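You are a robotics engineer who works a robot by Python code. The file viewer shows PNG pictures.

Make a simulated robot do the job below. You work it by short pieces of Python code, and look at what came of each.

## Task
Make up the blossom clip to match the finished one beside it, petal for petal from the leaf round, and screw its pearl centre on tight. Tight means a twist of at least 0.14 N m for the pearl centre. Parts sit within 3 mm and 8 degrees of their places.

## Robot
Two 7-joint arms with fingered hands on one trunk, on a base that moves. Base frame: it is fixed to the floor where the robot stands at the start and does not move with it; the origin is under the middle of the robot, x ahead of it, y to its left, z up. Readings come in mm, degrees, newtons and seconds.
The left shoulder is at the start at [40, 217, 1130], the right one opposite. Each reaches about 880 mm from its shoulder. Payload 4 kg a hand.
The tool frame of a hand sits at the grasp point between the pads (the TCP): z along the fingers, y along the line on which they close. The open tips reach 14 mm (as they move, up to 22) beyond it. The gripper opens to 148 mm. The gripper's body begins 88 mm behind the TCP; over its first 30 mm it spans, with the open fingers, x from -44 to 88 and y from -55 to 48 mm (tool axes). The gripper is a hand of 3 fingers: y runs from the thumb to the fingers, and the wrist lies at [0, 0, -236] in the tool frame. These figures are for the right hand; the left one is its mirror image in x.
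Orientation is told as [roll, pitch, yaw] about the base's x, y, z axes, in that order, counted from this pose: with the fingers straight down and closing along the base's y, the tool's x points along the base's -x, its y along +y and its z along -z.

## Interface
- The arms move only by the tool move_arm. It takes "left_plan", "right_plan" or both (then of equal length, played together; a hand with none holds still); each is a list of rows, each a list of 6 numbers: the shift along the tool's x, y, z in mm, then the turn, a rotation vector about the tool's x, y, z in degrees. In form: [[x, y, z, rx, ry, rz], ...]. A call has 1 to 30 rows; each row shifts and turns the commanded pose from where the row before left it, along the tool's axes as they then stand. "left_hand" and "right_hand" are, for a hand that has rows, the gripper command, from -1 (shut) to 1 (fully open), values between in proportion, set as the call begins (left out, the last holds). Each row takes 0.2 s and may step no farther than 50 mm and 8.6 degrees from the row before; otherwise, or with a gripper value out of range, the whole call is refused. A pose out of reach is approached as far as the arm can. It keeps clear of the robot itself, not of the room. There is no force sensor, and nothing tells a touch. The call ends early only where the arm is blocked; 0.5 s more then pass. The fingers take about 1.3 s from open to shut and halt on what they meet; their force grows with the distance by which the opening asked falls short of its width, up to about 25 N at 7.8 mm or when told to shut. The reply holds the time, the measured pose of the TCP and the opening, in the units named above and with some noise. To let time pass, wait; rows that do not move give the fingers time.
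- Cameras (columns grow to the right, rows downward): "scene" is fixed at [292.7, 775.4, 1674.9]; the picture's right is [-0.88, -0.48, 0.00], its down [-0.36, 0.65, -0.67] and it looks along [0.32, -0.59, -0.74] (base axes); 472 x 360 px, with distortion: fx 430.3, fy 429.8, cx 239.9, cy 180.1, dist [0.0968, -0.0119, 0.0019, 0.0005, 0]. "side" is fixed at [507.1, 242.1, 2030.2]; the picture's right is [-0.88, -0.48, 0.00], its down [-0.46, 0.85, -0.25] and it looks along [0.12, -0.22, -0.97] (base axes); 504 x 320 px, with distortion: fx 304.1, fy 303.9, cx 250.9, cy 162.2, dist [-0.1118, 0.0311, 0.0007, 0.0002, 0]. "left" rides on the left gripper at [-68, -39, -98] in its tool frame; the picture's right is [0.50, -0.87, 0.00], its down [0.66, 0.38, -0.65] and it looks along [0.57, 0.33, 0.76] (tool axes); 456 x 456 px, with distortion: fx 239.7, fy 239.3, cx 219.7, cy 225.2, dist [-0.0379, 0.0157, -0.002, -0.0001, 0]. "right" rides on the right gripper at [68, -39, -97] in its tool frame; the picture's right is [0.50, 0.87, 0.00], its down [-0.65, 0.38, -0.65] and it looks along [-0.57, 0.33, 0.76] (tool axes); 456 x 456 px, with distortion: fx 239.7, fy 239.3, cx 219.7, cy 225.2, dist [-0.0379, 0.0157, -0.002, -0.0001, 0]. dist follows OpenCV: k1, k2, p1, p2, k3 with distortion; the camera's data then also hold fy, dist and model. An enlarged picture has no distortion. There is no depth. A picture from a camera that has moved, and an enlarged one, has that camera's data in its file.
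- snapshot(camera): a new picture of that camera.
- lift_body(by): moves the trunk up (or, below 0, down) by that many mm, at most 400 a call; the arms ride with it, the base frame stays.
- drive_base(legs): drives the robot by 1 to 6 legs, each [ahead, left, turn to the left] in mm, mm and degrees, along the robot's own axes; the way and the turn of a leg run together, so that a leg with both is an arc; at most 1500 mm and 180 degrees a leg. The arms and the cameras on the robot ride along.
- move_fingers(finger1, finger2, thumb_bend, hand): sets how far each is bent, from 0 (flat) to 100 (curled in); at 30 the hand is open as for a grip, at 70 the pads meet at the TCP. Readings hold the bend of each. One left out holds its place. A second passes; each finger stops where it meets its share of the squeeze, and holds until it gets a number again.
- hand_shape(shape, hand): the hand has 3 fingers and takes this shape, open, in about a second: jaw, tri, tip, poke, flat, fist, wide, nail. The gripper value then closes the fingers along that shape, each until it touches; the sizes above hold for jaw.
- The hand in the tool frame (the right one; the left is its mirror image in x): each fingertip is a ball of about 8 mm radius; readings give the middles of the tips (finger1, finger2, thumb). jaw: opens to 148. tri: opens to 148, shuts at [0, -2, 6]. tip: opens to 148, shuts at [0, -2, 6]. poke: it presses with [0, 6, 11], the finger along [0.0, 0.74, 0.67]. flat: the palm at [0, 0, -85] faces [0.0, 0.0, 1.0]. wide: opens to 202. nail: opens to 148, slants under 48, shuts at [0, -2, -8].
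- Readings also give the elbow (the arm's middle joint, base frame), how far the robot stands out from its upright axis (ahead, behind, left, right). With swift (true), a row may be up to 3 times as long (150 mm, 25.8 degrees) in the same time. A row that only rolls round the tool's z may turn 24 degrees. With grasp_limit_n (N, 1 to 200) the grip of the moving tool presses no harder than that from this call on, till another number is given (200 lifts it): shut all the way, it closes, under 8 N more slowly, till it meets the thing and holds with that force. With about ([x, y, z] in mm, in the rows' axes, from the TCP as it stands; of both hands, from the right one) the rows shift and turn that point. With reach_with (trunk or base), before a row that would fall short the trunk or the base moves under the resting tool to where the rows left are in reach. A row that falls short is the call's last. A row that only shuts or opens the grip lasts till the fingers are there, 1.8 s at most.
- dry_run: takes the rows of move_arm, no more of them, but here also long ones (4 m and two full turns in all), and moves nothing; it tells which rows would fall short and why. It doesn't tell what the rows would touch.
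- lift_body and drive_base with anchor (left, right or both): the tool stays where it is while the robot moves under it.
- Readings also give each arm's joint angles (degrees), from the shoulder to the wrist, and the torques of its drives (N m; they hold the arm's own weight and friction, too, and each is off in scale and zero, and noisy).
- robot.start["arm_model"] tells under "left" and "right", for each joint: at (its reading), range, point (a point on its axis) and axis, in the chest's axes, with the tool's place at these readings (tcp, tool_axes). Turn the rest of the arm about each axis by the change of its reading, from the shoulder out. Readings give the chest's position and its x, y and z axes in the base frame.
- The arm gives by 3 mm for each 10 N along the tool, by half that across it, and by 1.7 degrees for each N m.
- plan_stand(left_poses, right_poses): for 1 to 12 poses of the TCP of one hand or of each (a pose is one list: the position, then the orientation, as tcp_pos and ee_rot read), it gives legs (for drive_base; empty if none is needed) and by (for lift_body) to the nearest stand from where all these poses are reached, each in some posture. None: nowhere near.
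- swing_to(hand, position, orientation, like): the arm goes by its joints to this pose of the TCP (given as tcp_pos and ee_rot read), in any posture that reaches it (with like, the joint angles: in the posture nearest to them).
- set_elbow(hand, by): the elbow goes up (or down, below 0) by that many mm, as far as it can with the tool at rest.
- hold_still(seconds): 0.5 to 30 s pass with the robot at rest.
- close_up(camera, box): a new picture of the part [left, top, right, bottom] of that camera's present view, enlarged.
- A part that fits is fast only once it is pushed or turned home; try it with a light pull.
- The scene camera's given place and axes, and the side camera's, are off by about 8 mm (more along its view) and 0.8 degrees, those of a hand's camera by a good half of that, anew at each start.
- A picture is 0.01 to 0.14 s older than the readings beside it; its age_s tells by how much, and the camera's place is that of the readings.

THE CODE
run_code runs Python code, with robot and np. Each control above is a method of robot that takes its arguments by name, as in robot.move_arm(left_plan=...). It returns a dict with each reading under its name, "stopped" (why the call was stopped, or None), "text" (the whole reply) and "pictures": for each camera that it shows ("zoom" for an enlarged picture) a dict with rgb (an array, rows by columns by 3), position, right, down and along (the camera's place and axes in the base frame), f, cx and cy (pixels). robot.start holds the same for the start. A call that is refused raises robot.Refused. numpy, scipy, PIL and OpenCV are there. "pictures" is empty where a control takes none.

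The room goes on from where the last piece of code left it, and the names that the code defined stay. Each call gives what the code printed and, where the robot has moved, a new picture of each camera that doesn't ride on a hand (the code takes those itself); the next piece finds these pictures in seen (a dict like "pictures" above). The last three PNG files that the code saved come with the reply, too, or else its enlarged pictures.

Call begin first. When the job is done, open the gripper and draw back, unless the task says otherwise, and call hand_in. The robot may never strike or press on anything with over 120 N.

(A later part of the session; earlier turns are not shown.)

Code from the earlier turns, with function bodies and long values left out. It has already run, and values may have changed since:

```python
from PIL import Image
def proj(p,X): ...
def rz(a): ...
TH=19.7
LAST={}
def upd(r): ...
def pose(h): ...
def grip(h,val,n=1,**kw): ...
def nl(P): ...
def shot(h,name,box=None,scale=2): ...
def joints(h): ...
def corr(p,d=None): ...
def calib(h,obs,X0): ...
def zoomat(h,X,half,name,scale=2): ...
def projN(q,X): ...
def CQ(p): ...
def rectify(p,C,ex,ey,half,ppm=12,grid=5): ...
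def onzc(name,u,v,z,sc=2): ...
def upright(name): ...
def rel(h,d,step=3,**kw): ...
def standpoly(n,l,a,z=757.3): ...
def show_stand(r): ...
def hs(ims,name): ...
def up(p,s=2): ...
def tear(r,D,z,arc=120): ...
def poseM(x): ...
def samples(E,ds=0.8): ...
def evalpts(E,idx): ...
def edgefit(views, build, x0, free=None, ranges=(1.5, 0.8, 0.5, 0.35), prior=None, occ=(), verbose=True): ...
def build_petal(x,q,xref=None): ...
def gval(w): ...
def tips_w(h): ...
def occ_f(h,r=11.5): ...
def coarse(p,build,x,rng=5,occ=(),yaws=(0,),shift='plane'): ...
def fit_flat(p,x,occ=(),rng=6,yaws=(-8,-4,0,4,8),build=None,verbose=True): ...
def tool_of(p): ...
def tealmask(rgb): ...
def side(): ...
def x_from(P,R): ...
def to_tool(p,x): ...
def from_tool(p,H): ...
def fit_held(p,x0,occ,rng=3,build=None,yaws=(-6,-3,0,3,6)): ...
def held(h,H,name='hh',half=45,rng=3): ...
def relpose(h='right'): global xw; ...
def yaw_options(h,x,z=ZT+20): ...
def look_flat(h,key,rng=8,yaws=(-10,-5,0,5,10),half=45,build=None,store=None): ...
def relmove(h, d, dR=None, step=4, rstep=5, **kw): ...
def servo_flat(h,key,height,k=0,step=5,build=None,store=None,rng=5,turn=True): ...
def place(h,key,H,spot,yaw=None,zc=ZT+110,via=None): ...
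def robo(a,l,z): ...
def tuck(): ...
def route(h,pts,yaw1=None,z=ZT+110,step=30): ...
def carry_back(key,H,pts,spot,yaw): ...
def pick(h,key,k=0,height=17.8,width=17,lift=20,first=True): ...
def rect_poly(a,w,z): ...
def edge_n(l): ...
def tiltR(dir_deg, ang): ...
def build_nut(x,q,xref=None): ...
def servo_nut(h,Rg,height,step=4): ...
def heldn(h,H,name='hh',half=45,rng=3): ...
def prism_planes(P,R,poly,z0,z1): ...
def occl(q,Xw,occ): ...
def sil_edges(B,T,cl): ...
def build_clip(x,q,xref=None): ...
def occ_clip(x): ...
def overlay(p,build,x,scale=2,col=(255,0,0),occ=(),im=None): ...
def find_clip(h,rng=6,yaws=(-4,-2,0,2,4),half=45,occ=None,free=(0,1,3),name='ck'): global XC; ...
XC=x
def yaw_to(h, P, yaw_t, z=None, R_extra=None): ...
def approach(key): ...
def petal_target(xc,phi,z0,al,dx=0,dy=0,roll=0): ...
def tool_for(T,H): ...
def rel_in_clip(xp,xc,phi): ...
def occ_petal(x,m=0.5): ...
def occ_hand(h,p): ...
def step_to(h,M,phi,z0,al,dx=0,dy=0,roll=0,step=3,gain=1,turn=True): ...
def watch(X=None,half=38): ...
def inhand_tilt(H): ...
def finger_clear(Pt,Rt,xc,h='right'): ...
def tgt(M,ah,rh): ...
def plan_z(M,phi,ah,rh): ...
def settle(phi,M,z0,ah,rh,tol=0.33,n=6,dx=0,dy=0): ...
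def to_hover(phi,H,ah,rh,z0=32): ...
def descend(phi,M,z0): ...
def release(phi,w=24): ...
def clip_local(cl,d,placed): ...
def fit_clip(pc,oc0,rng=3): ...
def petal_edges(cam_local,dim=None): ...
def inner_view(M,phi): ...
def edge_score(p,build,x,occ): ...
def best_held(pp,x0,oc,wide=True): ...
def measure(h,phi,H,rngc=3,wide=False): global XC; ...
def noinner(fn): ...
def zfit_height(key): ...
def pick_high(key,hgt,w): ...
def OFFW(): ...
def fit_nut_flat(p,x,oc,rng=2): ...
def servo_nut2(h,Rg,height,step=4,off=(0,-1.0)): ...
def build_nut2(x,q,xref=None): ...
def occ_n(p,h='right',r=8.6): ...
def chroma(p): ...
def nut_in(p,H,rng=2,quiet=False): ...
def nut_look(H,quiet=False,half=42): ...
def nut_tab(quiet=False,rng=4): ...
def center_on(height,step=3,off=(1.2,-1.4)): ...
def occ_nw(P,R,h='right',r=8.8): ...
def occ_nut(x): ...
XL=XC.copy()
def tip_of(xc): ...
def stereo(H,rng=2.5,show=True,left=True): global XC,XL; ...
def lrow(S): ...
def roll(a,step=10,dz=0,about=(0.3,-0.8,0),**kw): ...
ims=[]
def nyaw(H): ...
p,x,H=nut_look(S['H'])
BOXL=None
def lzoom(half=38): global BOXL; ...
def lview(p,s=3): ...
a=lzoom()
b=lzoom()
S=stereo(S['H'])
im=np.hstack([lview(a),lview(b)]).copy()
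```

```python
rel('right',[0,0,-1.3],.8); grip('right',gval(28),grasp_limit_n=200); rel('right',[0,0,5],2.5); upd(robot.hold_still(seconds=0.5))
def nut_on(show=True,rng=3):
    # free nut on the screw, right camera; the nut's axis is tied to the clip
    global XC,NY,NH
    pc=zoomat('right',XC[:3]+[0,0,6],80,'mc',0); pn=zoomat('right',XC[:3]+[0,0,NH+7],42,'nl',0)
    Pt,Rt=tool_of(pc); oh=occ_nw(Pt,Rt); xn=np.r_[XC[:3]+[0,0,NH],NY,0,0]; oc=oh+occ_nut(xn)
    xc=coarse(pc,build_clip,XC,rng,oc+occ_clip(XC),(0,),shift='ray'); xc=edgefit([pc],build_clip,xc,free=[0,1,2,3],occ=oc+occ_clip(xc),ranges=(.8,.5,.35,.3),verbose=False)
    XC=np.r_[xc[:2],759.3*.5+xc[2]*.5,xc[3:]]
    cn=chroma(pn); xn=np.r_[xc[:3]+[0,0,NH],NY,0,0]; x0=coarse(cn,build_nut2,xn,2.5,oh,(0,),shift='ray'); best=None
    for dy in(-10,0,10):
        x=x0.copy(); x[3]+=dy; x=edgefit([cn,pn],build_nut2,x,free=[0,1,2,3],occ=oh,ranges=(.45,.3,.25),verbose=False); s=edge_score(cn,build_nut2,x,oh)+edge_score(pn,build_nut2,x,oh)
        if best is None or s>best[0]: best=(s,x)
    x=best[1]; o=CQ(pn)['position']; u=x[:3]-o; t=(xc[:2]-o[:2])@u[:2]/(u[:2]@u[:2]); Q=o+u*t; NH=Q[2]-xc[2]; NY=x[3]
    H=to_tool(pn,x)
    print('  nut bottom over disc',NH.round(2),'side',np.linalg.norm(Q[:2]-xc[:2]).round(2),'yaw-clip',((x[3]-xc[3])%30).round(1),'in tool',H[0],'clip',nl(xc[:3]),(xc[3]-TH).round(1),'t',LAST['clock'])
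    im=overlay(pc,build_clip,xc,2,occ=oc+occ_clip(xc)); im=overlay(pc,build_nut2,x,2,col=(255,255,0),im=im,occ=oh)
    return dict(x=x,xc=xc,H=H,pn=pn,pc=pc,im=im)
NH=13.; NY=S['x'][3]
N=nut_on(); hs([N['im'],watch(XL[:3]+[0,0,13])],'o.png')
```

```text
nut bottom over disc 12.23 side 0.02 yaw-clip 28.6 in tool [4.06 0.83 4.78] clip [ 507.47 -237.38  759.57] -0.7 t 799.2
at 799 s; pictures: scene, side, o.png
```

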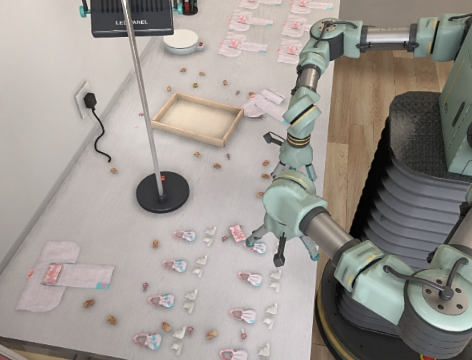

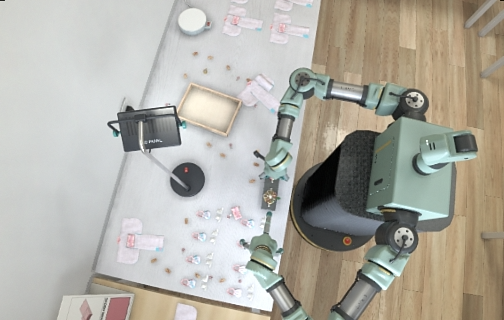

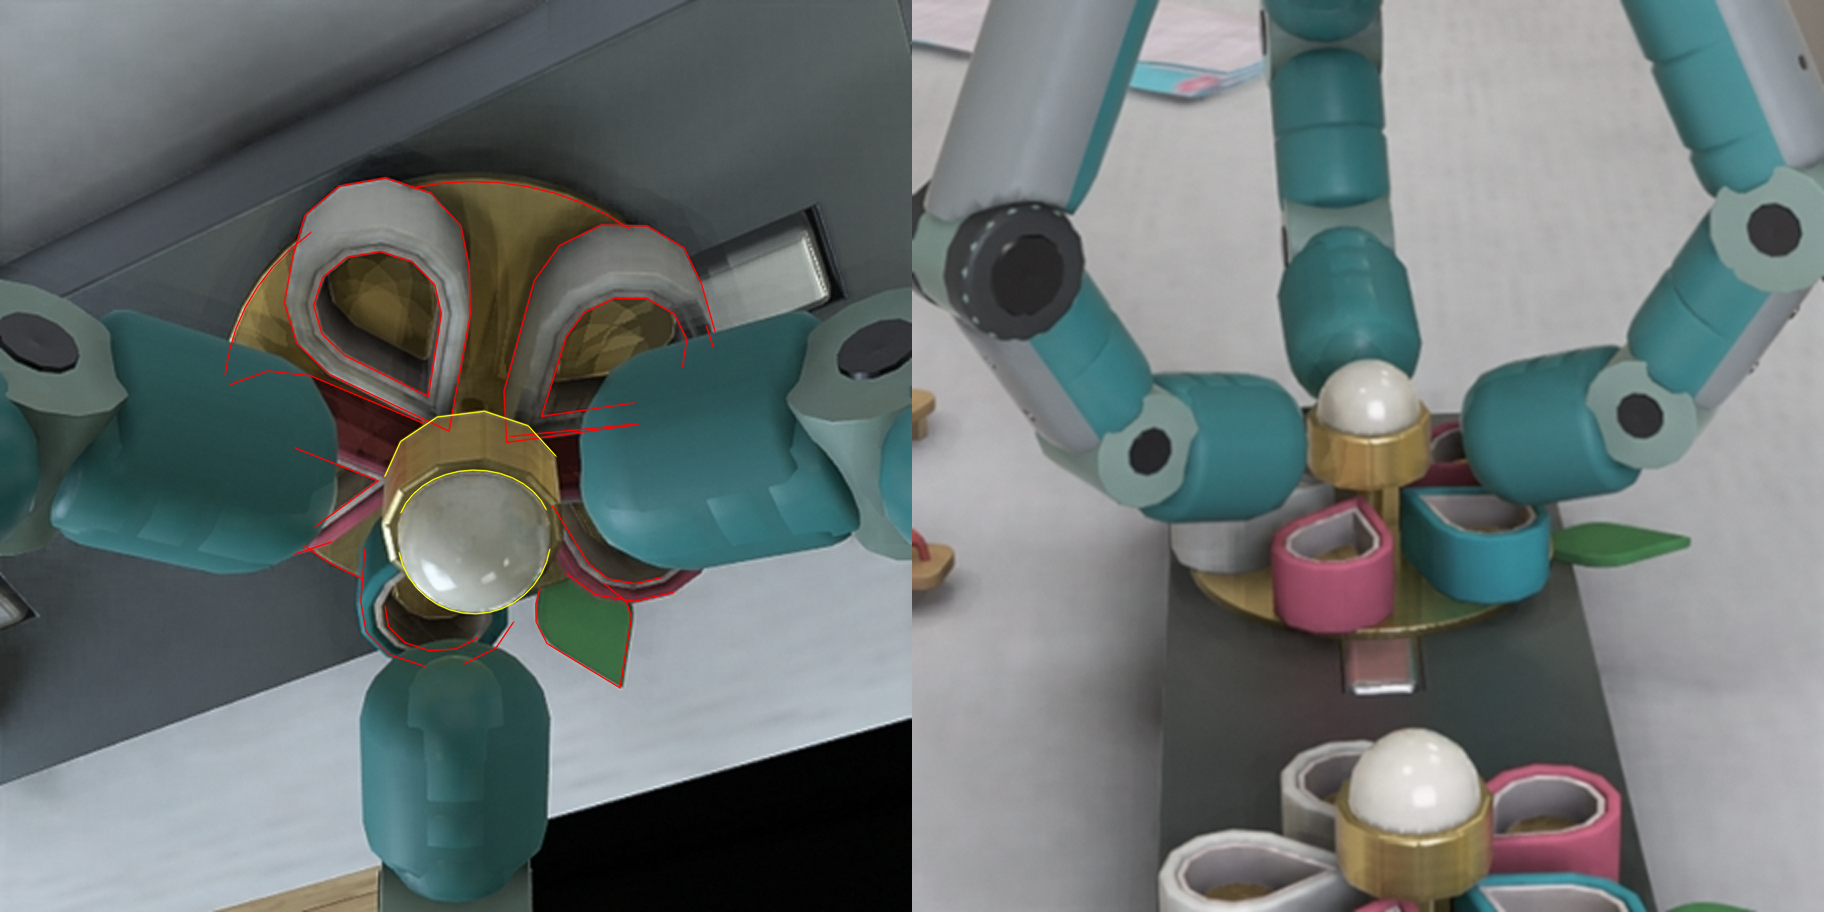

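```python
GC=np.array([0.7,-0.9])
def off_tab(N):
    Pt,Rt=tool_of(N['pn']); H=N['H'][0]; return rz(-TH)@(Rt@np.r_[H[:2]-GC,0]), H[2]
grip('right',gval(36)); rel('right',rz(TH)@off_tab(N)[0]+[0,0,4],2)
N=nut_on(); print(off_tab(N),joints('right'))
LOGR=[]
for a in(-45,-45,-45,-45):
    roll(a,15,about=(0,0,0)); N=nut_on(rng=4); o=off_tab(N); print('     off',o,'yaw',(LAST['right_ee_rot'][2]-TH)%360,LAST["right joints allow a turn about the tool's z of"]); LOGR.append(((LAST['right_ee_rot'][2]-TH)%360,o[0],o[1]))
hs([N['im'],watch(XL[:3]+[0,0,13])],'o.png')
```

```text
nut bottom over disc 12.23 side 0.01 yaw-clip 28.9 in tool [-0.06 -0.89  8.8 ] clip [ 507.51 -234.97  759.5 ] -0.8 t 800.8
(array([-0.44,  0.62, -0.  ]), np.float64(8.80445762703404)) [  81.8   10.5  -99.7   99.  -129.3   96.4   22.1]
  rolled -45 j [  85.9    9.6 -105.5   99.3 -123.6   89.2  -18.7] tq [18.63, -0.74, 4.12, 1.95, -0.19, -0.08, 0.16] pos [ 506.12 -237.94  780.7 ] w 34.2
  nut bottom over disc 12.24 side 0.2 yaw-clip 28.0 in tool [ 1.46 -2.41  8.22] clip [ 509.18 -234.54  760.51] -0.5 t 802.1
     off (array([ 1.01,  1.35, -0.  ]), np.float64(8.215636883386368)) yaw 169.9 [220.0, -160.0]
  rolled -45 j [  90.3    8.2 -111.3   99.4 -117.3   81.7  -60.3] tq [19.26, -0.55, 4.09, 1.28, -0.06, 0.01, 0.21] pos [ 507.14 -237.45  781.3 ] w 34.2
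  nut bottom over disc 12.78 side 0.37 yaw-clip 28.9 in tool [ 3.07 -2.13  9.15] clip [ 508.52 -233.48  758.8 ] -0.9 t 803.3
     off (array([1.25, 2.36, 0.  ]), np.float64(9.147607933685038)) yaw 214.9 [260.0, -110.0]
  rolled -45 j [  93.9    6.6 -116.3   99.3 -111.8   75.2 -102.7] tq [18.44, 0.38, 3.81, 0.88, -0.04, 0.02, 0.21] pos [ 507.33 -236.03  782.3 ] w 34.2
  nut bottom over disc 13.12 side 0.14 yaw-clip 29.7 in tool [ 4.37 -0.33  8.43] clip [ 507.92 -232.32  758.73] -1.3 t 804.5
     off (array([ 1.21,  3.51, -0.  ]), np.float64(8.432307394157466)) yaw 259.8 [310.0, -70.0]
  rolled -45 j [  97.     5.1 -120.4   99.2 -107.    69.9 -146.4] tq [19.04, -0.13, 3.36, 0.61, -0.01, 0.09, 0.18] pos [ 506.92 -237.16  782.7 ] w 34.2
  nut bottom over disc 13.01 side 0.08 yaw-clip 29.0 in tool [4.42 1.34 9.15] clip [ 506.85 -233.14  759.87] -1.3 t 805.7
     off (array([-0.29,  4.33,  0.  ]), np.float64(9.147847063495192)) yaw 304.8 [350.0, -20.0]
at 806 s; pictures: scene, side, o.png
```

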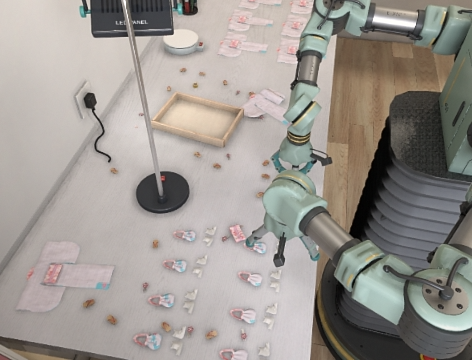

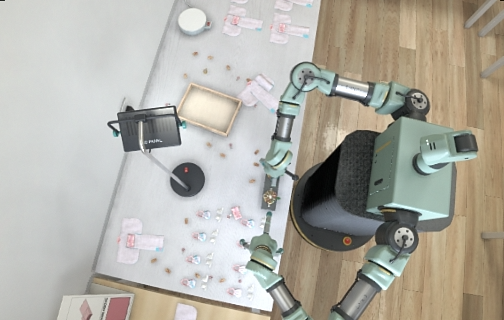

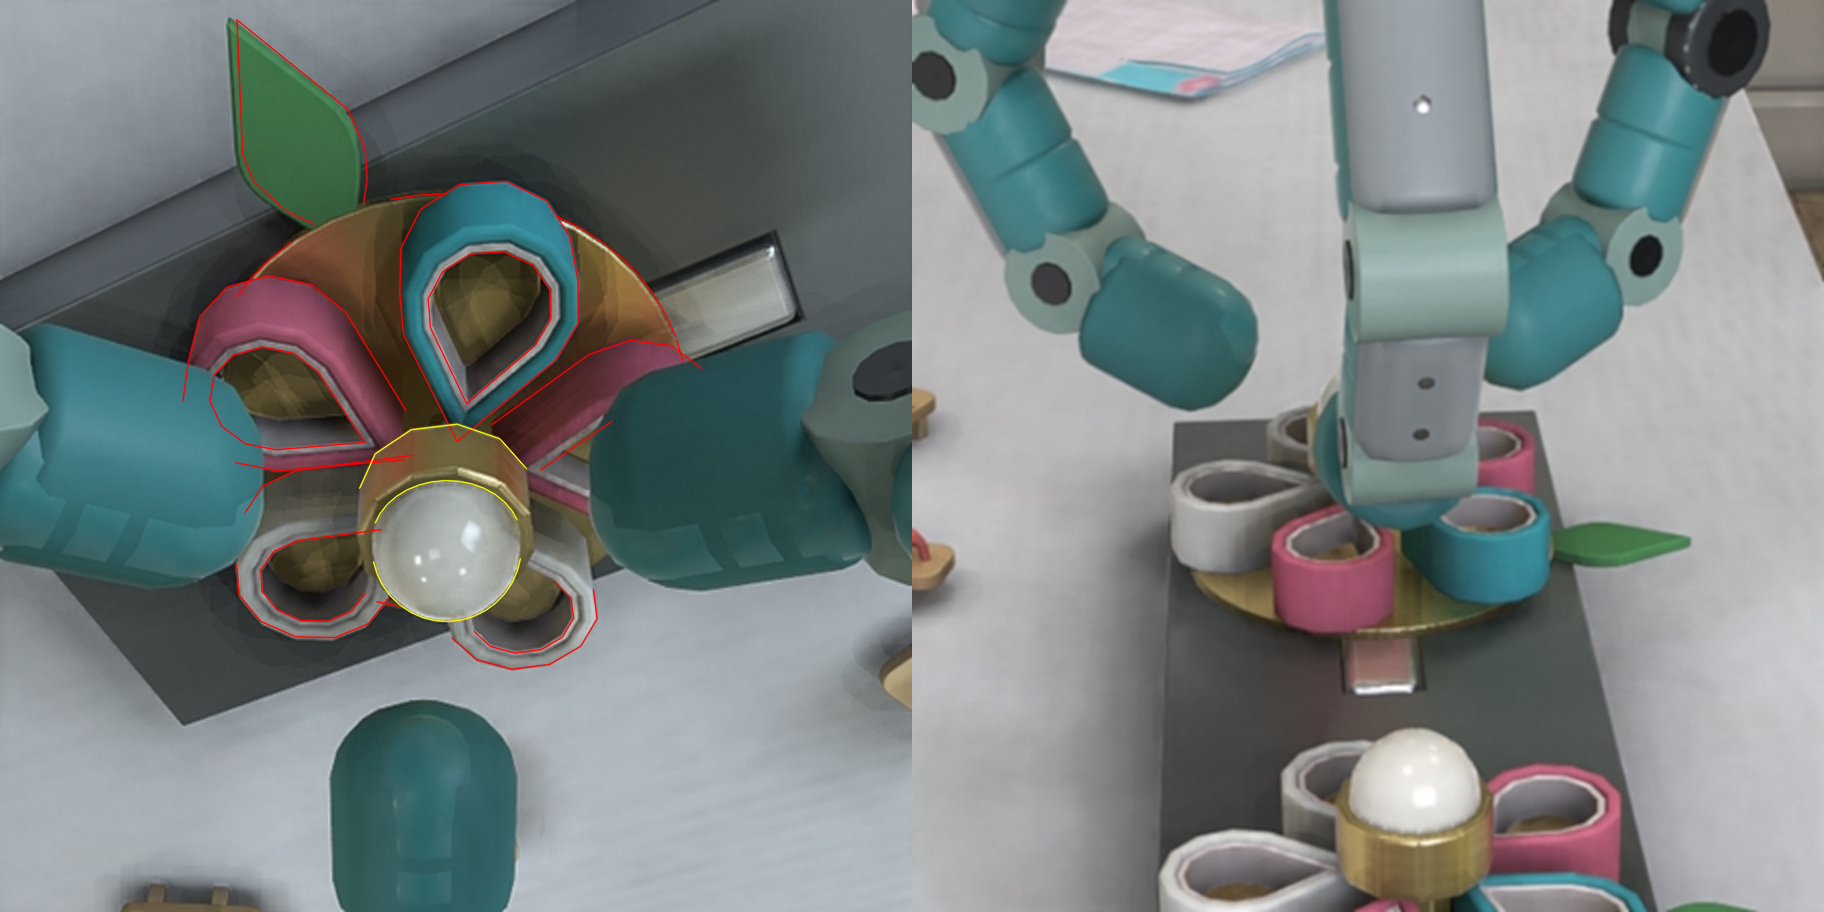

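```python
GC=np.array([0.9,-0.6]); AB=(-1.2,-0.8,0)
roll(-8,8,about=(0,0,0))
N=nut_on(); o,hz=off_tab(N); rel('right',rz(TH)@o+[0,0,-(hz-4.5)],2); grip('right',gval(26))
N=nut_on(); o,hz=off_tab(N); rel('right',rz(TH)@o+[0,0,-(hz-2.5)],1)
N=nut_on(); print(off_tab(N))
grip('right',-1,grasp_limit_n=5); print(LAST['right_gripper_width'],LAST['right_fingertips'])
def state(Hn):
    global XC
    P,R=pose('right'); pn=zoomat('right',P+R@np.array([0,0,-3.]),42,'nl',0); pc=zoomat('right',XC[:3]+[0,0,6],80,'mc',0)
    Pt,Rt=tool_of(pn); xn=from_tool(pn,Hn); xn[4:6]=0; oh=occ_nw(Pt,Rt); oc=oh+occ_nut(xn)
    xc=coarse(pc,build_clip,XC,2.5,oc+occ_clip(XC),(0,),shift='ray'); xc=edgefit([pc],build_clip,xc,free=[0,1,2,3],occ=oc+occ_clip(xc),ranges=(.8,.5,.35,.3),verbose=False)
    XC=np.r_[xc[:2],759.3*.5+xc[2]*.5,xc[3:]]
    cn=chroma(pn); x0=coarse(cn,build_nut2,xn,1.5,oh,(0,),shift='ray'); best=None
    for dy in(0,-7,7,15):
        x=x0.copy(); x[3]+=dy; x=edgefit([cn,pn],build_nut2,x,free=[0,1,2,3],occ=oh,ranges=(.45,.3,.25),verbose=False); s=edge_score(cn,build_nut2,x,oh)+edge_score(pn,build_nut2,x,oh)
        if best is None or s>best[0]+.02: best=(s,x)
    x=best[1]; H=to_tool(pn,x); o=CQ(pn)['position']; u=x[:3]-o; t=(xc[:2]-o[:2])@u[:2]/(u[:2]@u[:2]); nh=(o+u*t)[2]-xc[2]
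    print('    H',H[0],'yaw in hand',nyaw(H)%30,'nut over disc',nh.round(2),'clip',nl(xc[:3]),(xc[3]-TH).round(1),'t',LAST['clock'])
    im=overlay(pc,build_clip,xc,2,occ=oc+occ_clip(xc)); im=overlay(pc,build_nut2,x,2,col=(255,255,0),im=im,occ=oh)
    return dict(H=H,x=x,xc=xc,pn=pn,pc=pc,im=im,nh=nh)
Q=state(N['H']); ims=[up(Q['pn'],1)]; L=[lview(lzoom(),2)]
for i in range(2):
    roll(36,12,about=AB); Q=state(Q['H']); ims.append(up(Q['pn'],1)); L.append(lview(lzoom(),2))
Image.fromarray(np.hstack(ims)).save('o.png'); Image.fromarray(np.hstack(L)).save('w.png')
```

```text
rolled -8 j [  97.4    4.7 -121.1   99.3 -106.3   69.1 -154. ] tq [18.96, 0.08, 3.36, 0.65, -0.04, -0.03, 0.18] pos [ 505.53 -237.2   781.6 ] w 34.2
  nut bottom over disc 12.88 side 0.07 yaw-clip 29.5 in tool [3.22 1.97 8.84] clip [ 506.21 -232.58  759.34] -1.1 t 806.4
  nut bottom over disc 12.92 side 0.04 yaw-clip 29.2 in tool [ 0.97 -0.86  4.74] clip [ 506.31 -233.95  759.76] -0.9 t 809.0
  nut bottom over disc 12.94 side 0.06 yaw-clip 29.1 in tool [ 1.5  -0.71  2.43] clip [ 507.01 -232.1   759.75] -1.0 t 809.9
(array([-0.49,  0.36, -0.  ]), np.float64(2.4333573628924867))
14.4 [[11.9, 7.2, -8.8], [-13.3, 8.2, -8.8], [0.1, -15.2, -8.9]]
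    H [ 1.25 -0.27  1.97] yaw in hand 14.6 nut over disc 12.81 clip [ 507.58 -232.14  760.22] -1.0 t 811.0
  rolled 36 j [  93.5    5.7 -117.3   97.9 -110.9   74.  -120. ] tq [17.6, 0.48, 3.77, 0.72, -0.1, 0.08, 0.24] pos [ 507.79 -233.54  777.4 ] w 14.8
    H [ 1.58 -0.71  3.77] yaw in hand 4.899999999999999 nut over disc 12.88 clip [ 507.26 -233.13  759.04] -1.9 t 812.3
  rolled 36 j [  91.1    6.8 -114.1   97.9 -114.7   78.3  -85.5] tq [17.33, 0.7, 3.37, 1.36, -0.33, 0.03, 0.24] pos [ 508.   -234.15  777.3 ] w 14.3
    H [ 1.6  -0.64  3.81] yaw in hand 3.5 nut over disc 12.84 clip [ 508.03 -233.03  758.86] -1.6 t 813.6
at 814 s; pictures: scene, side, o.png, w.png
```

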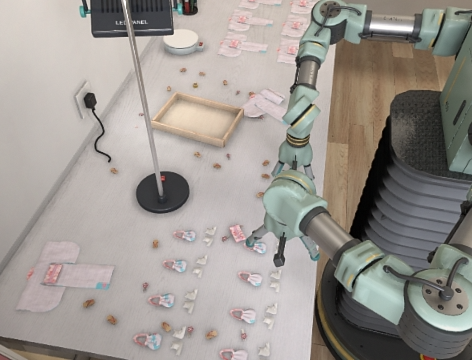

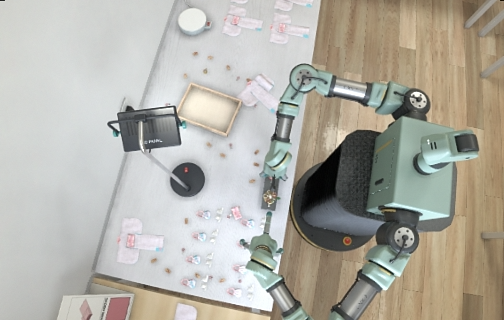

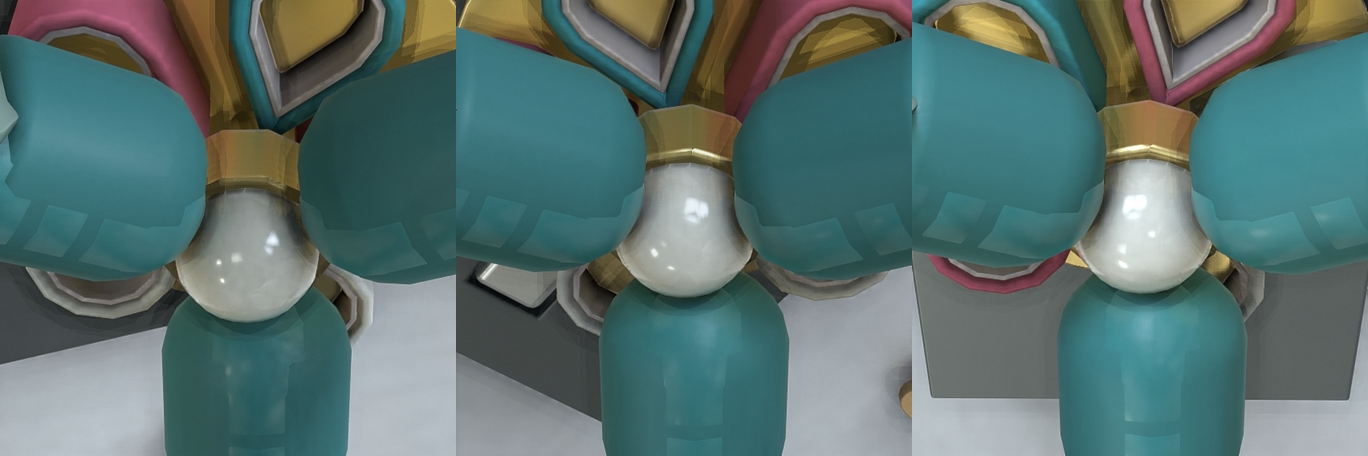

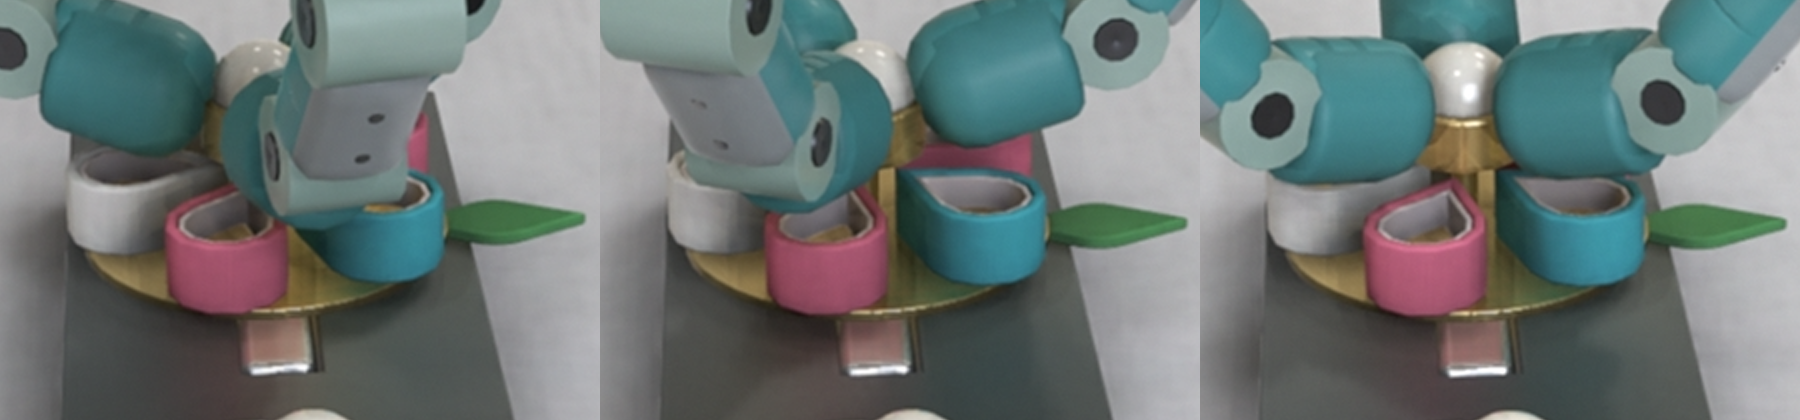

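```python
ims=[]; L=[]
for i in range(6):
    dz=float(np.clip(Q['H'][0][2]-2.5,-1,1))*0.8
    roll(40,14,dz=dz,about=AB); Q=state(Q['H']); ims.append(up(Q['pn'],1)[60:360,80:380]); L.append(lview(lzoom(),2))
print(LAST["right joints allow a turn about the tool's z of"])
Image.fromarray(np.hstack(ims)).save('o.png'); Image.fromarray(np.vstack([np.hstack(L[:3]),np.hstack(L[3:])])).save('w.png')
```

```text
rolled 40 j [  88.     8.2 -110.    98.  -119.4   83.5  -47.8] tq [16.19, -0.3, 3.25, 1.28, -0.44, -0.13, 0.28] pos [ 507.36 -235.94  775.1 ] w 14.3
    H [ 1.37 -1.03  3.77] yaw in hand 6.0 nut over disc 12.6 clip [ 507.69 -235.37  757.3 ] -1.7 t 814.8
  rolled 40 j [  84.5    9.4 -105.2   98.2 -124.6   89.4  -10.6] tq [16.36, 0.38, 3.4, 1.03, -0.37, -0.1, 0.24] pos [ 506.99 -236.97  776.3 ] w 14.4
    H [ 1.45 -1.03  3.66] yaw in hand 6.699999999999999 nut over disc 11.69 clip [ 508.44 -235.6   760.15] -1.3 t 816.0
  rolled 40 j [  80.2   10.5  -98.8   98.5 -131.    97.2   25.3] tq [15.8, -0.28, 2.37, 1.29, -0.54, -0.01, 0.23] pos [ 506.12 -234.96  775.6 ] w 14.5
    H [ 1.58 -0.72  3.51] yaw in hand 4.600000000000001 nut over disc 11.82 clip [ 507.96 -236.27  758.59] -1.3 t 817.2
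  rolled 40 j [  75.8   11.   -93.1   98.8 -137.9  104.3   60.9] tq [14.51, 0.3, 1.66, 1.91, -0.34, 0.27, 0.27] pos [ 505.58 -234.98  774.4 ] w 14.7
    H [ 1.32 -0.53  3.75] yaw in hand 4.300000000000001 nut over disc 12.09 clip [ 507.55 -234.54  759.46] -1.4 t 818.4
  rolled 40 j [  71.1   10.8  -86.9   98.5 -145.5  112.3   95.2] tq [14.5, -0.12, 1.77, 1.96, -0.44, 0.23, 0.31] pos [ 505.53 -234.54  776.3 ] w 14.8
    H [ 1.75 -0.58  3.21] yaw in hand 2.3000000000000007 nut over disc 12.49 clip [ 506.38 -234.59  759.15] -1.2 t 819.6
  rolled 40 j [  71.4   10.7  -87.7   98.6 -145.3  111.7  135.9] tq [13.63, -1.15, 0.84, 2.53, 0.21, -0.01, 0.26] pos [ 506.05 -232.18  775.2 ] w 15.4
    H [ 1.89 -0.7   2.83] yaw in hand 4.5 nut over disc 12.28 clip [ 505.99 -234.13  759.73] -0.7 t 820.8
[50.0, -330.0]
at 821 s; pictures: scene, side, o.png, w.png
```

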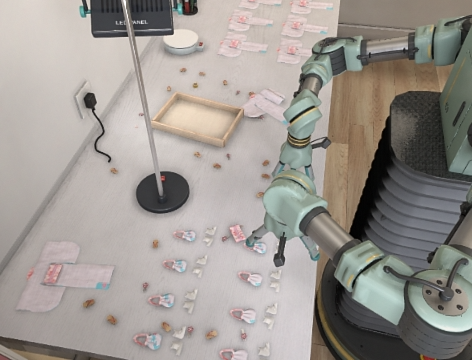

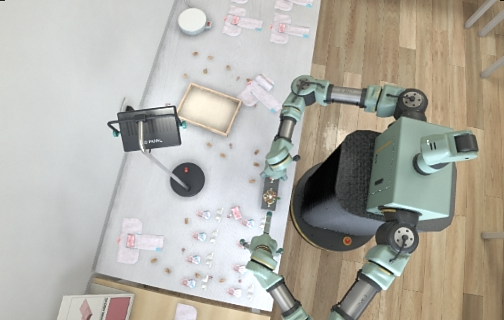

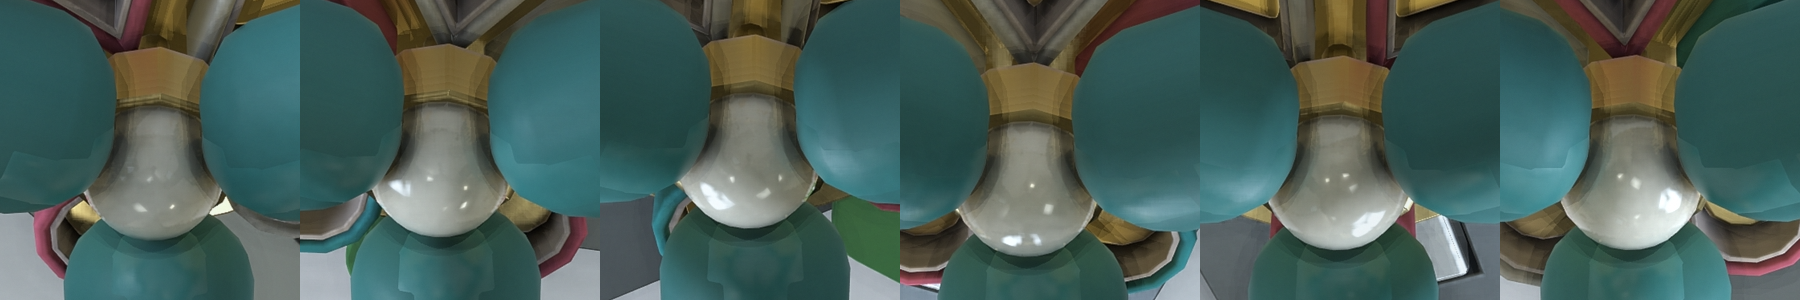

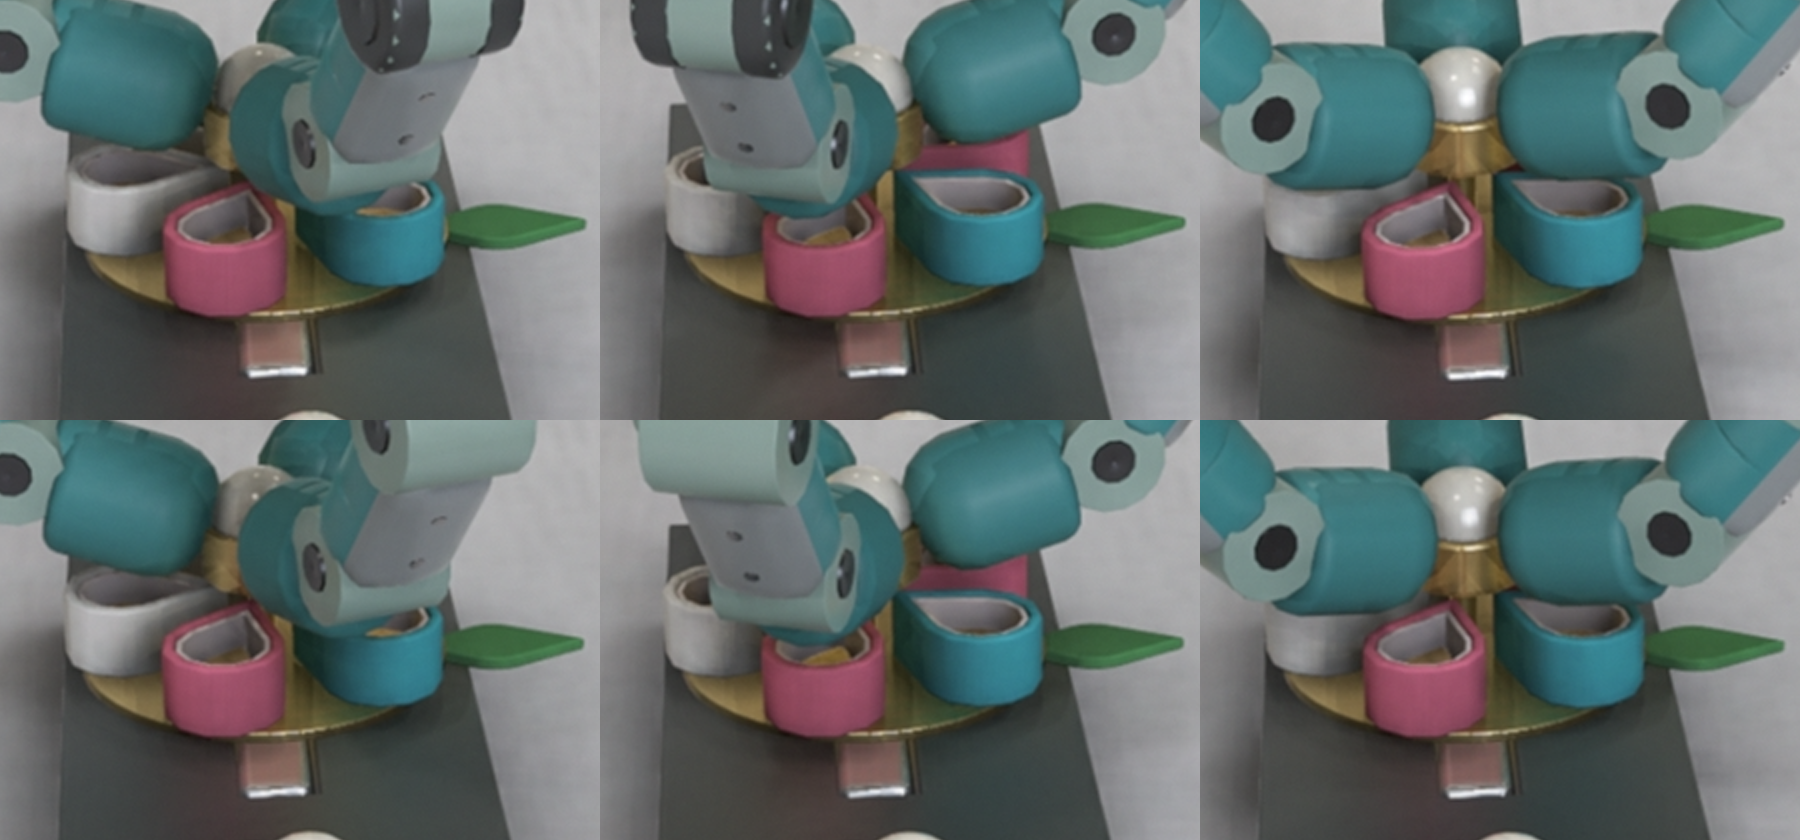

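```python
def windback(total,unload=1.0):
    global N
    rel('right',[0,0,unload],1); grip('right',gval(34),grasp_limit_n=200); rel('right',[0,0,6],3)
    n=int(np.ceil(total/105))
    for i in range(n): roll(-total/n,21,about=AB)
    N=nut_on(rng=4); print('   off',off_tab(N),'yaw',(LAST['right_ee_rot'][2]-TH)%360); return N
NY=Q['x'][3]
N=windback(312,3.0); a=lzoom(); hs([N['im'],watch(XL[:3]+[0,0,13])],'o.png')
```

```text
rolled -104.0 j [  84.2   10.1 -103.6   99.4 -125.7   91.2   45.1] tq [18.73, -0.65, 3.99, 1.53, -0.11, -0.05, 0.2] pos [ 506.62 -236.52  780.1 ] w 33.0
  rolled -104.0 j [  93.5    6.4 -116.1   98.5 -111.8   75.6  -52.5] tq [19.08, 0.05, 3.65, 0.86, -0.02, -0.01, 0.22] pos [ 507.32 -236.35  779.9 ] w 33.0
  rolled -104.0 j [  99.5    2.8 -124.3   98.9 -102.7   64.8 -152.8] tq [18.55, 0.43, 3.21, 0.26, -0.08, 0.13, 0.18] pos [ 506.16 -233.07  779.7 ] w 33.0
  nut bottom over disc 12.44 side 0.01 yaw-clip 28.3 in tool [ 0.93 -0.73  7.24] clip [ 505.93 -234.21  760.04] -1.5 t 828.5
   off (array([-0.11, -0.06, -0.  ]), np.float64(7.237812177112461)) yaw 313.0
at 828 s; pictures: scene, side, o.png
```

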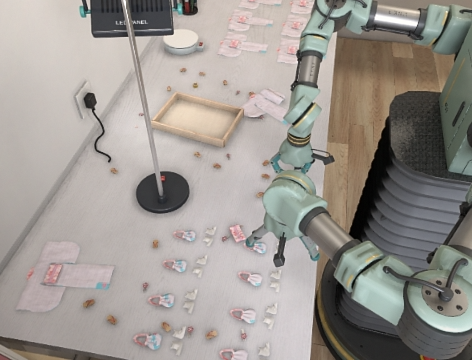

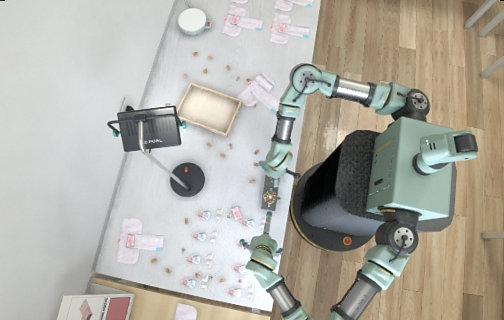

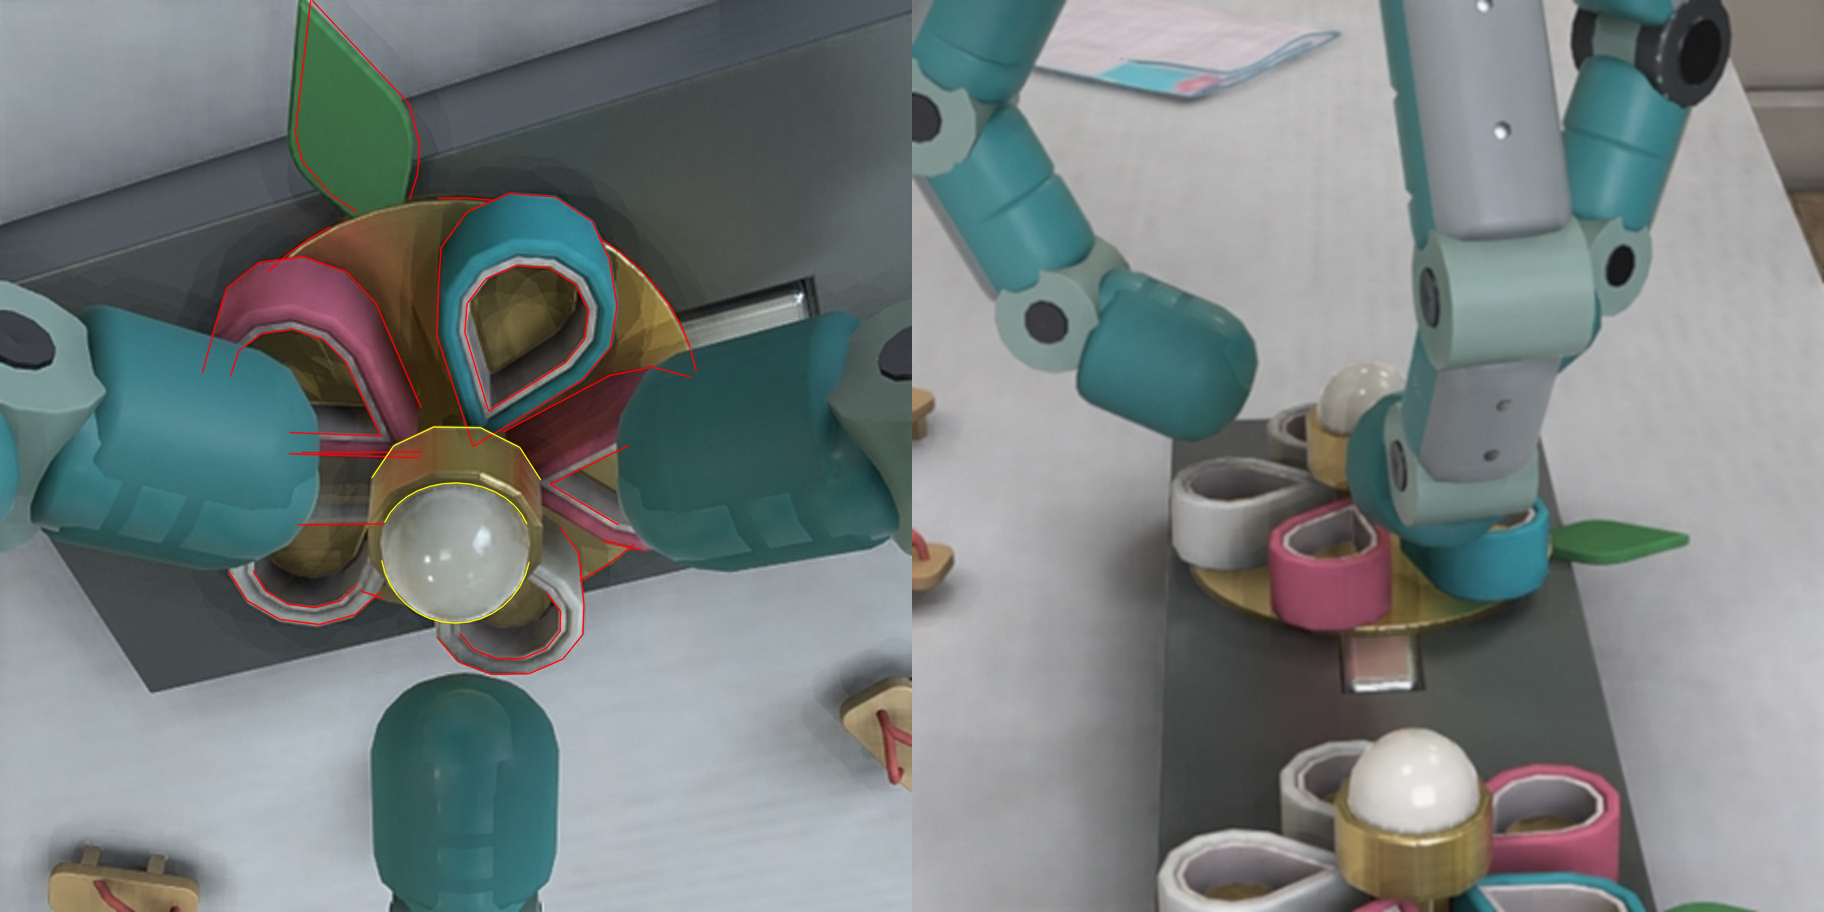

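```python
def regrip(hz0=2.0,F=5):
    global N,Q
    o,hz=off_tab(N); rel('right',rz(TH)@o+[0,0,-(hz-hz0-2)],2); grip('right',gval(25))
    N=nut_on(); o,hz=off_tab(N); rel('right',rz(TH)@o+[0,0,-(hz-hz0)],1)
    grip('right',-1,grasp_limit_n=F); print('  gripped',LAST['right_gripper_width']); Q=state(N['H']); return Q
def stroke(n=8,a=39,dz=0.07,first=True):
    global Q,NY
    done=0; y0=nyaw(Q['H']); c0=Q['xc'][3]; L=[]
    for i in range(n):
        roll(a,13,dz=dz,about=AB); done+=a; Q=state(Q['H']); NY=Q['x'][3]; y=nyaw(Q['H']); sl=(y-y0+15)%30-15; y0=y
        if (abs(sl)>5.5 and not(first and i==0)) or abs(Q['xc'][3]-TH+1.2)>2.2: print('HALT slip',sl); break
    return done
regrip(); done=stroke(); print(done)
hs([Q['im'],watch(XL[:3]+[0,0,13])],'o.png')
```

```text
nut bottom over disc 12.39 side 0.04 yaw-clip 28.4 in tool [ 1.79 -0.86  4.2 ] clip [ 506.09 -233.39  759.07] -1.5 t 830.2
  gripped 13.4
    H [-0.08 -0.93  3.82] yaw in hand 14.700000000000003 nut over disc 11.24 clip [ 507.32 -232.6   760.67] -1.4 t 832.2
  rolled 39 j [  97.2    3.7 -122.1   98.5 -106.2   68.  -114.5] tq [17.78, 0.77, 3.46, 1.19, -0.11, 0.1, 0.25] pos [ 507.05 -234.13  774.1 ] w 14.0
    H [ 1.29 -0.36  2.55] yaw in hand 13.799999999999997 nut over disc 12.28 clip [ 506.99 -233.11  759.5 ] -2.1 t 833.5
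  rolled 39 j [  94.8    5.1 -119.    98.  -109.1   71.9  -77.4] tq [17.09, 0.25, 3.13, 0.64, -0.22, 0.01, 0.28] pos [ 506.81 -233.62  775.3 ] w 14.1
    H [ 1.27 -0.24  2.2 ] yaw in hand 13.299999999999997 nut over disc 12.25 clip [ 508.85 -234.01  759.25] -1.5 t 834.8
  rolled 39 j [  91.9    6.7 -114.8   98.3 -113.9   77.5  -40. ] tq [17.31, 0.78, 4.0, 1.09, -0.15, 0.1, 0.24] pos [ 506.72 -235.07  774.3 ] w 14.2
    H [ 1.51 -0.49  2.65] yaw in hand 12.5 nut over disc 12.18 clip [ 507.4  -235.39  757.87] -1.5 t 836.0
  rolled 39 j [  88.8    8.3 -110.4   98.6 -118.4   82.5   -3.2] tq [17.91, 0.79, 3.75, 1.1, -0.32, 0.14, 0.23] pos [ 506.85 -234.69  774.  ] w 14.1
    H [ 1.78 -0.36  2.79] yaw in hand 9.599999999999994 nut over disc 11.02 clip [ 509.28 -234.65  759.83] -1.6 t 837.3
  rolled 39 j [  85.3    9.6 -105.8   98.8 -123.5   88.5   32.9] tq [17.08, 0.06, 3.66, 2.35, 0.0, 0.36, 0.3] pos [ 506.17 -236.89  775.2 ] w 14.2
    H [ 1.65 -0.44  2.86] yaw in hand 10.0 nut over disc 12.02 clip [ 507.52 -237.23  758.78] -0.4 t 838.5
  rolled 39 j [  81.3   10.4 -100.5   99.  -129.5   95.2   69. ] tq [16.28, -0.9, 3.04, 2.37, 0.01, 0.4, 0.22] pos [ 505.77 -236.54  775.5 ] w 14.0
    H [1.29 0.1  3.74] yaw in hand 3.700000000000003 nut over disc 11.86 clip [ 506.04 -237.72  759.39] -1.9 t 839.9
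HALT slip -6.299999999999997
234
at 840 s; pictures: scene, side, o.png
```

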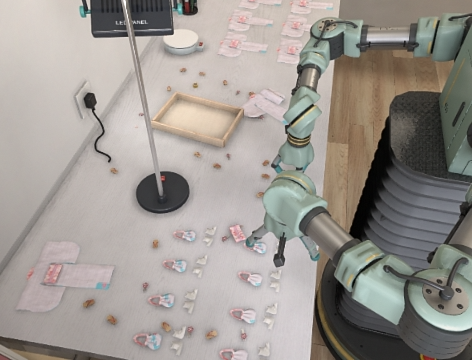

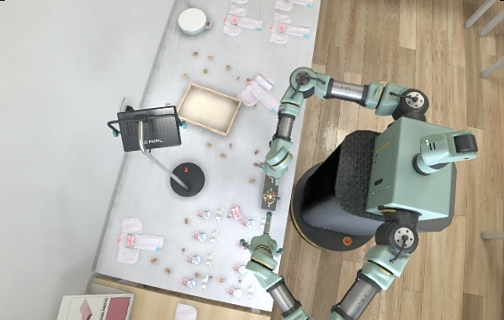

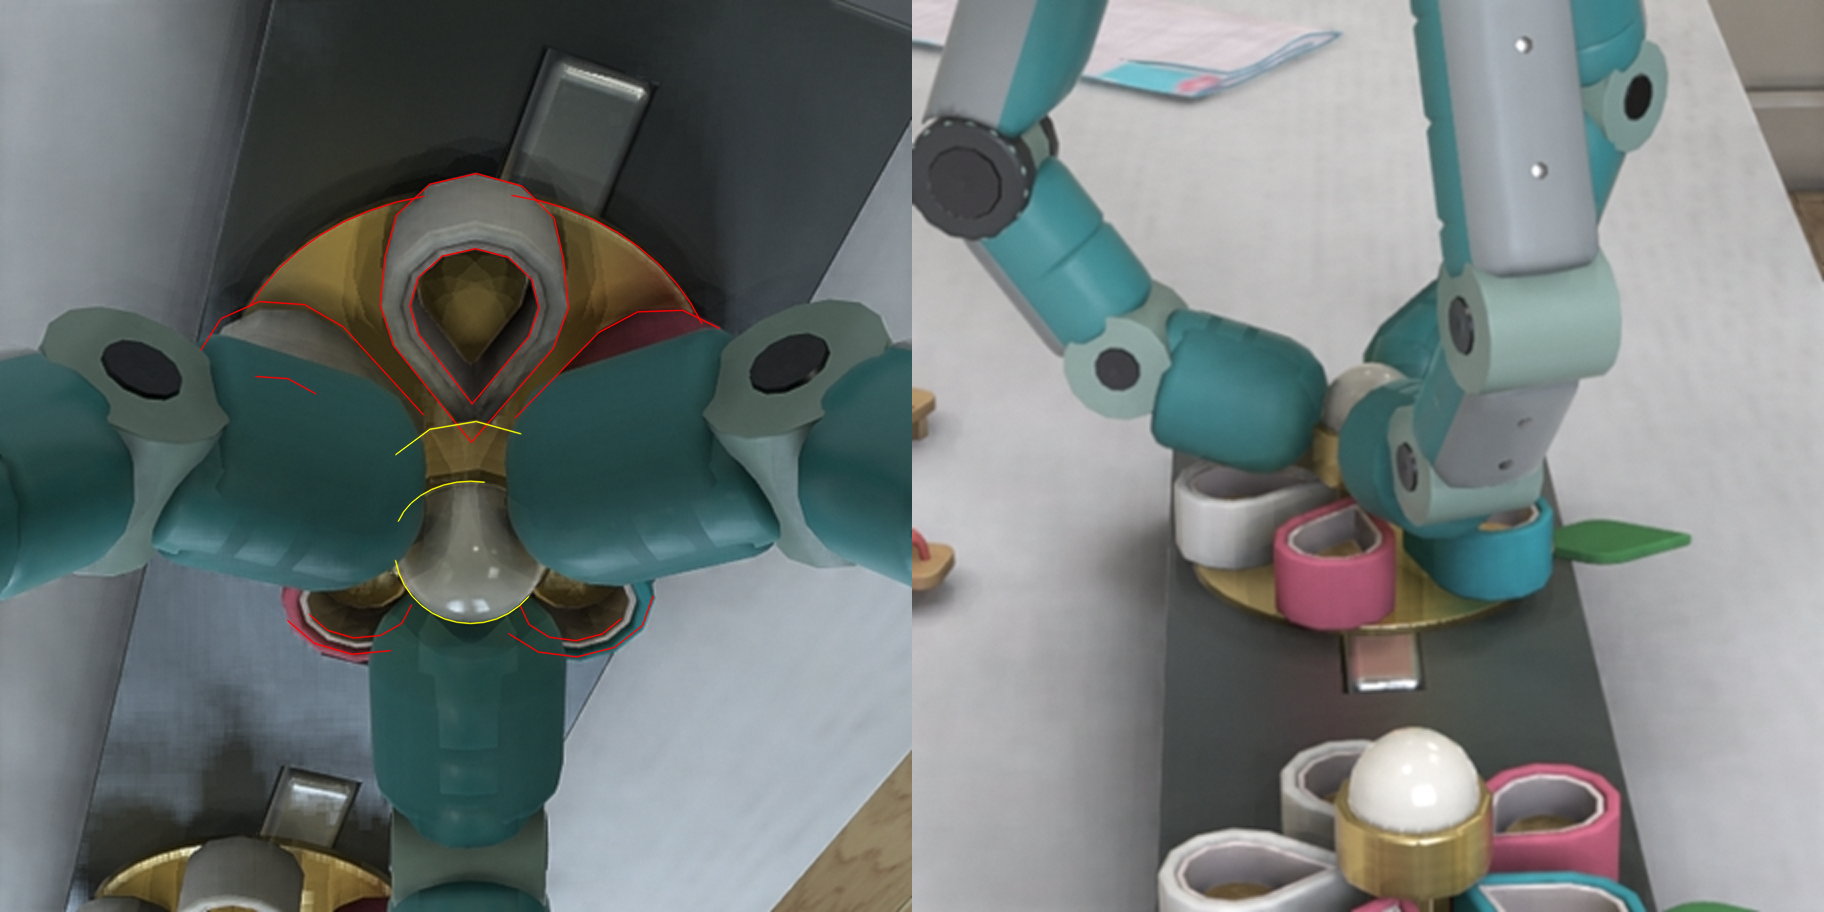

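```python
ims=[up(Q['pn'],1)[60:360,80:380]]
for i in range(4):
    roll(10,10,about=AB); Q=state(Q['H']); NY=Q['x'][3]; ims.append(up(Q['pn'],1)[60:360,80:380])
Image.fromarray(np.hstack(ims)).resize((1875,375)).save('o.png')
```

```text
rolled 10 j [  80.2   10.5  -99.    98.8 -131.    97.1   77.9] tq [16.19, -0.75, 3.59, 2.36, -0.14, 0.07, 0.26] pos [ 506.35 -235.79  775.  ] w 14.0
    H [ 1.61 -0.    3.56] yaw in hand 5.400000000000006 nut over disc 11.65 clip [ 505.49 -237.91  760.33] -1.7 t 840.6
  rolled 10 j [  79.1   10.6  -97.6   98.8 -132.7   98.9   86.8] tq [15.96, -1.07, 3.72, 2.85, 0.07, 0.23, 0.21] pos [ 506.29 -235.66  775.  ] w 14.0
    H [ 1.5  -0.02  3.69] yaw in hand 4.900000000000006 nut over disc 11.67 clip [ 505.81 -237.35  760.25] -1.5 t 841.4
  rolled 10 j [  78.    10.8  -96.1   98.9 -134.4  100.8   95.7] tq [16.29, -0.76, 2.98, 2.78, 0.16, 0.31, 0.24] pos [ 506.1  -235.59  775.  ] w 14.0
    H [ 1.45 -0.19  3.47] yaw in hand 2.0 nut over disc 11.77 clip [ 505.15 -236.09  759.46] -1.3 t 842.2
  rolled 10 j [  76.8   10.8  -94.6   98.9 -136.2  102.8  104.5] tq [15.98, -0.73, 3.64, 2.94, 0.28, 0.44, 0.29] pos [ 505.92 -235.53  775.  ] w 14.0
    H [ 1.43 -0.24  3.36] yaw in hand 4.099999999999994 nut over disc 12.01 clip [ 505.86 -236.31  759.41] -0.7 t 843.0
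at 843 s; pictures: scene, side, o.png
```

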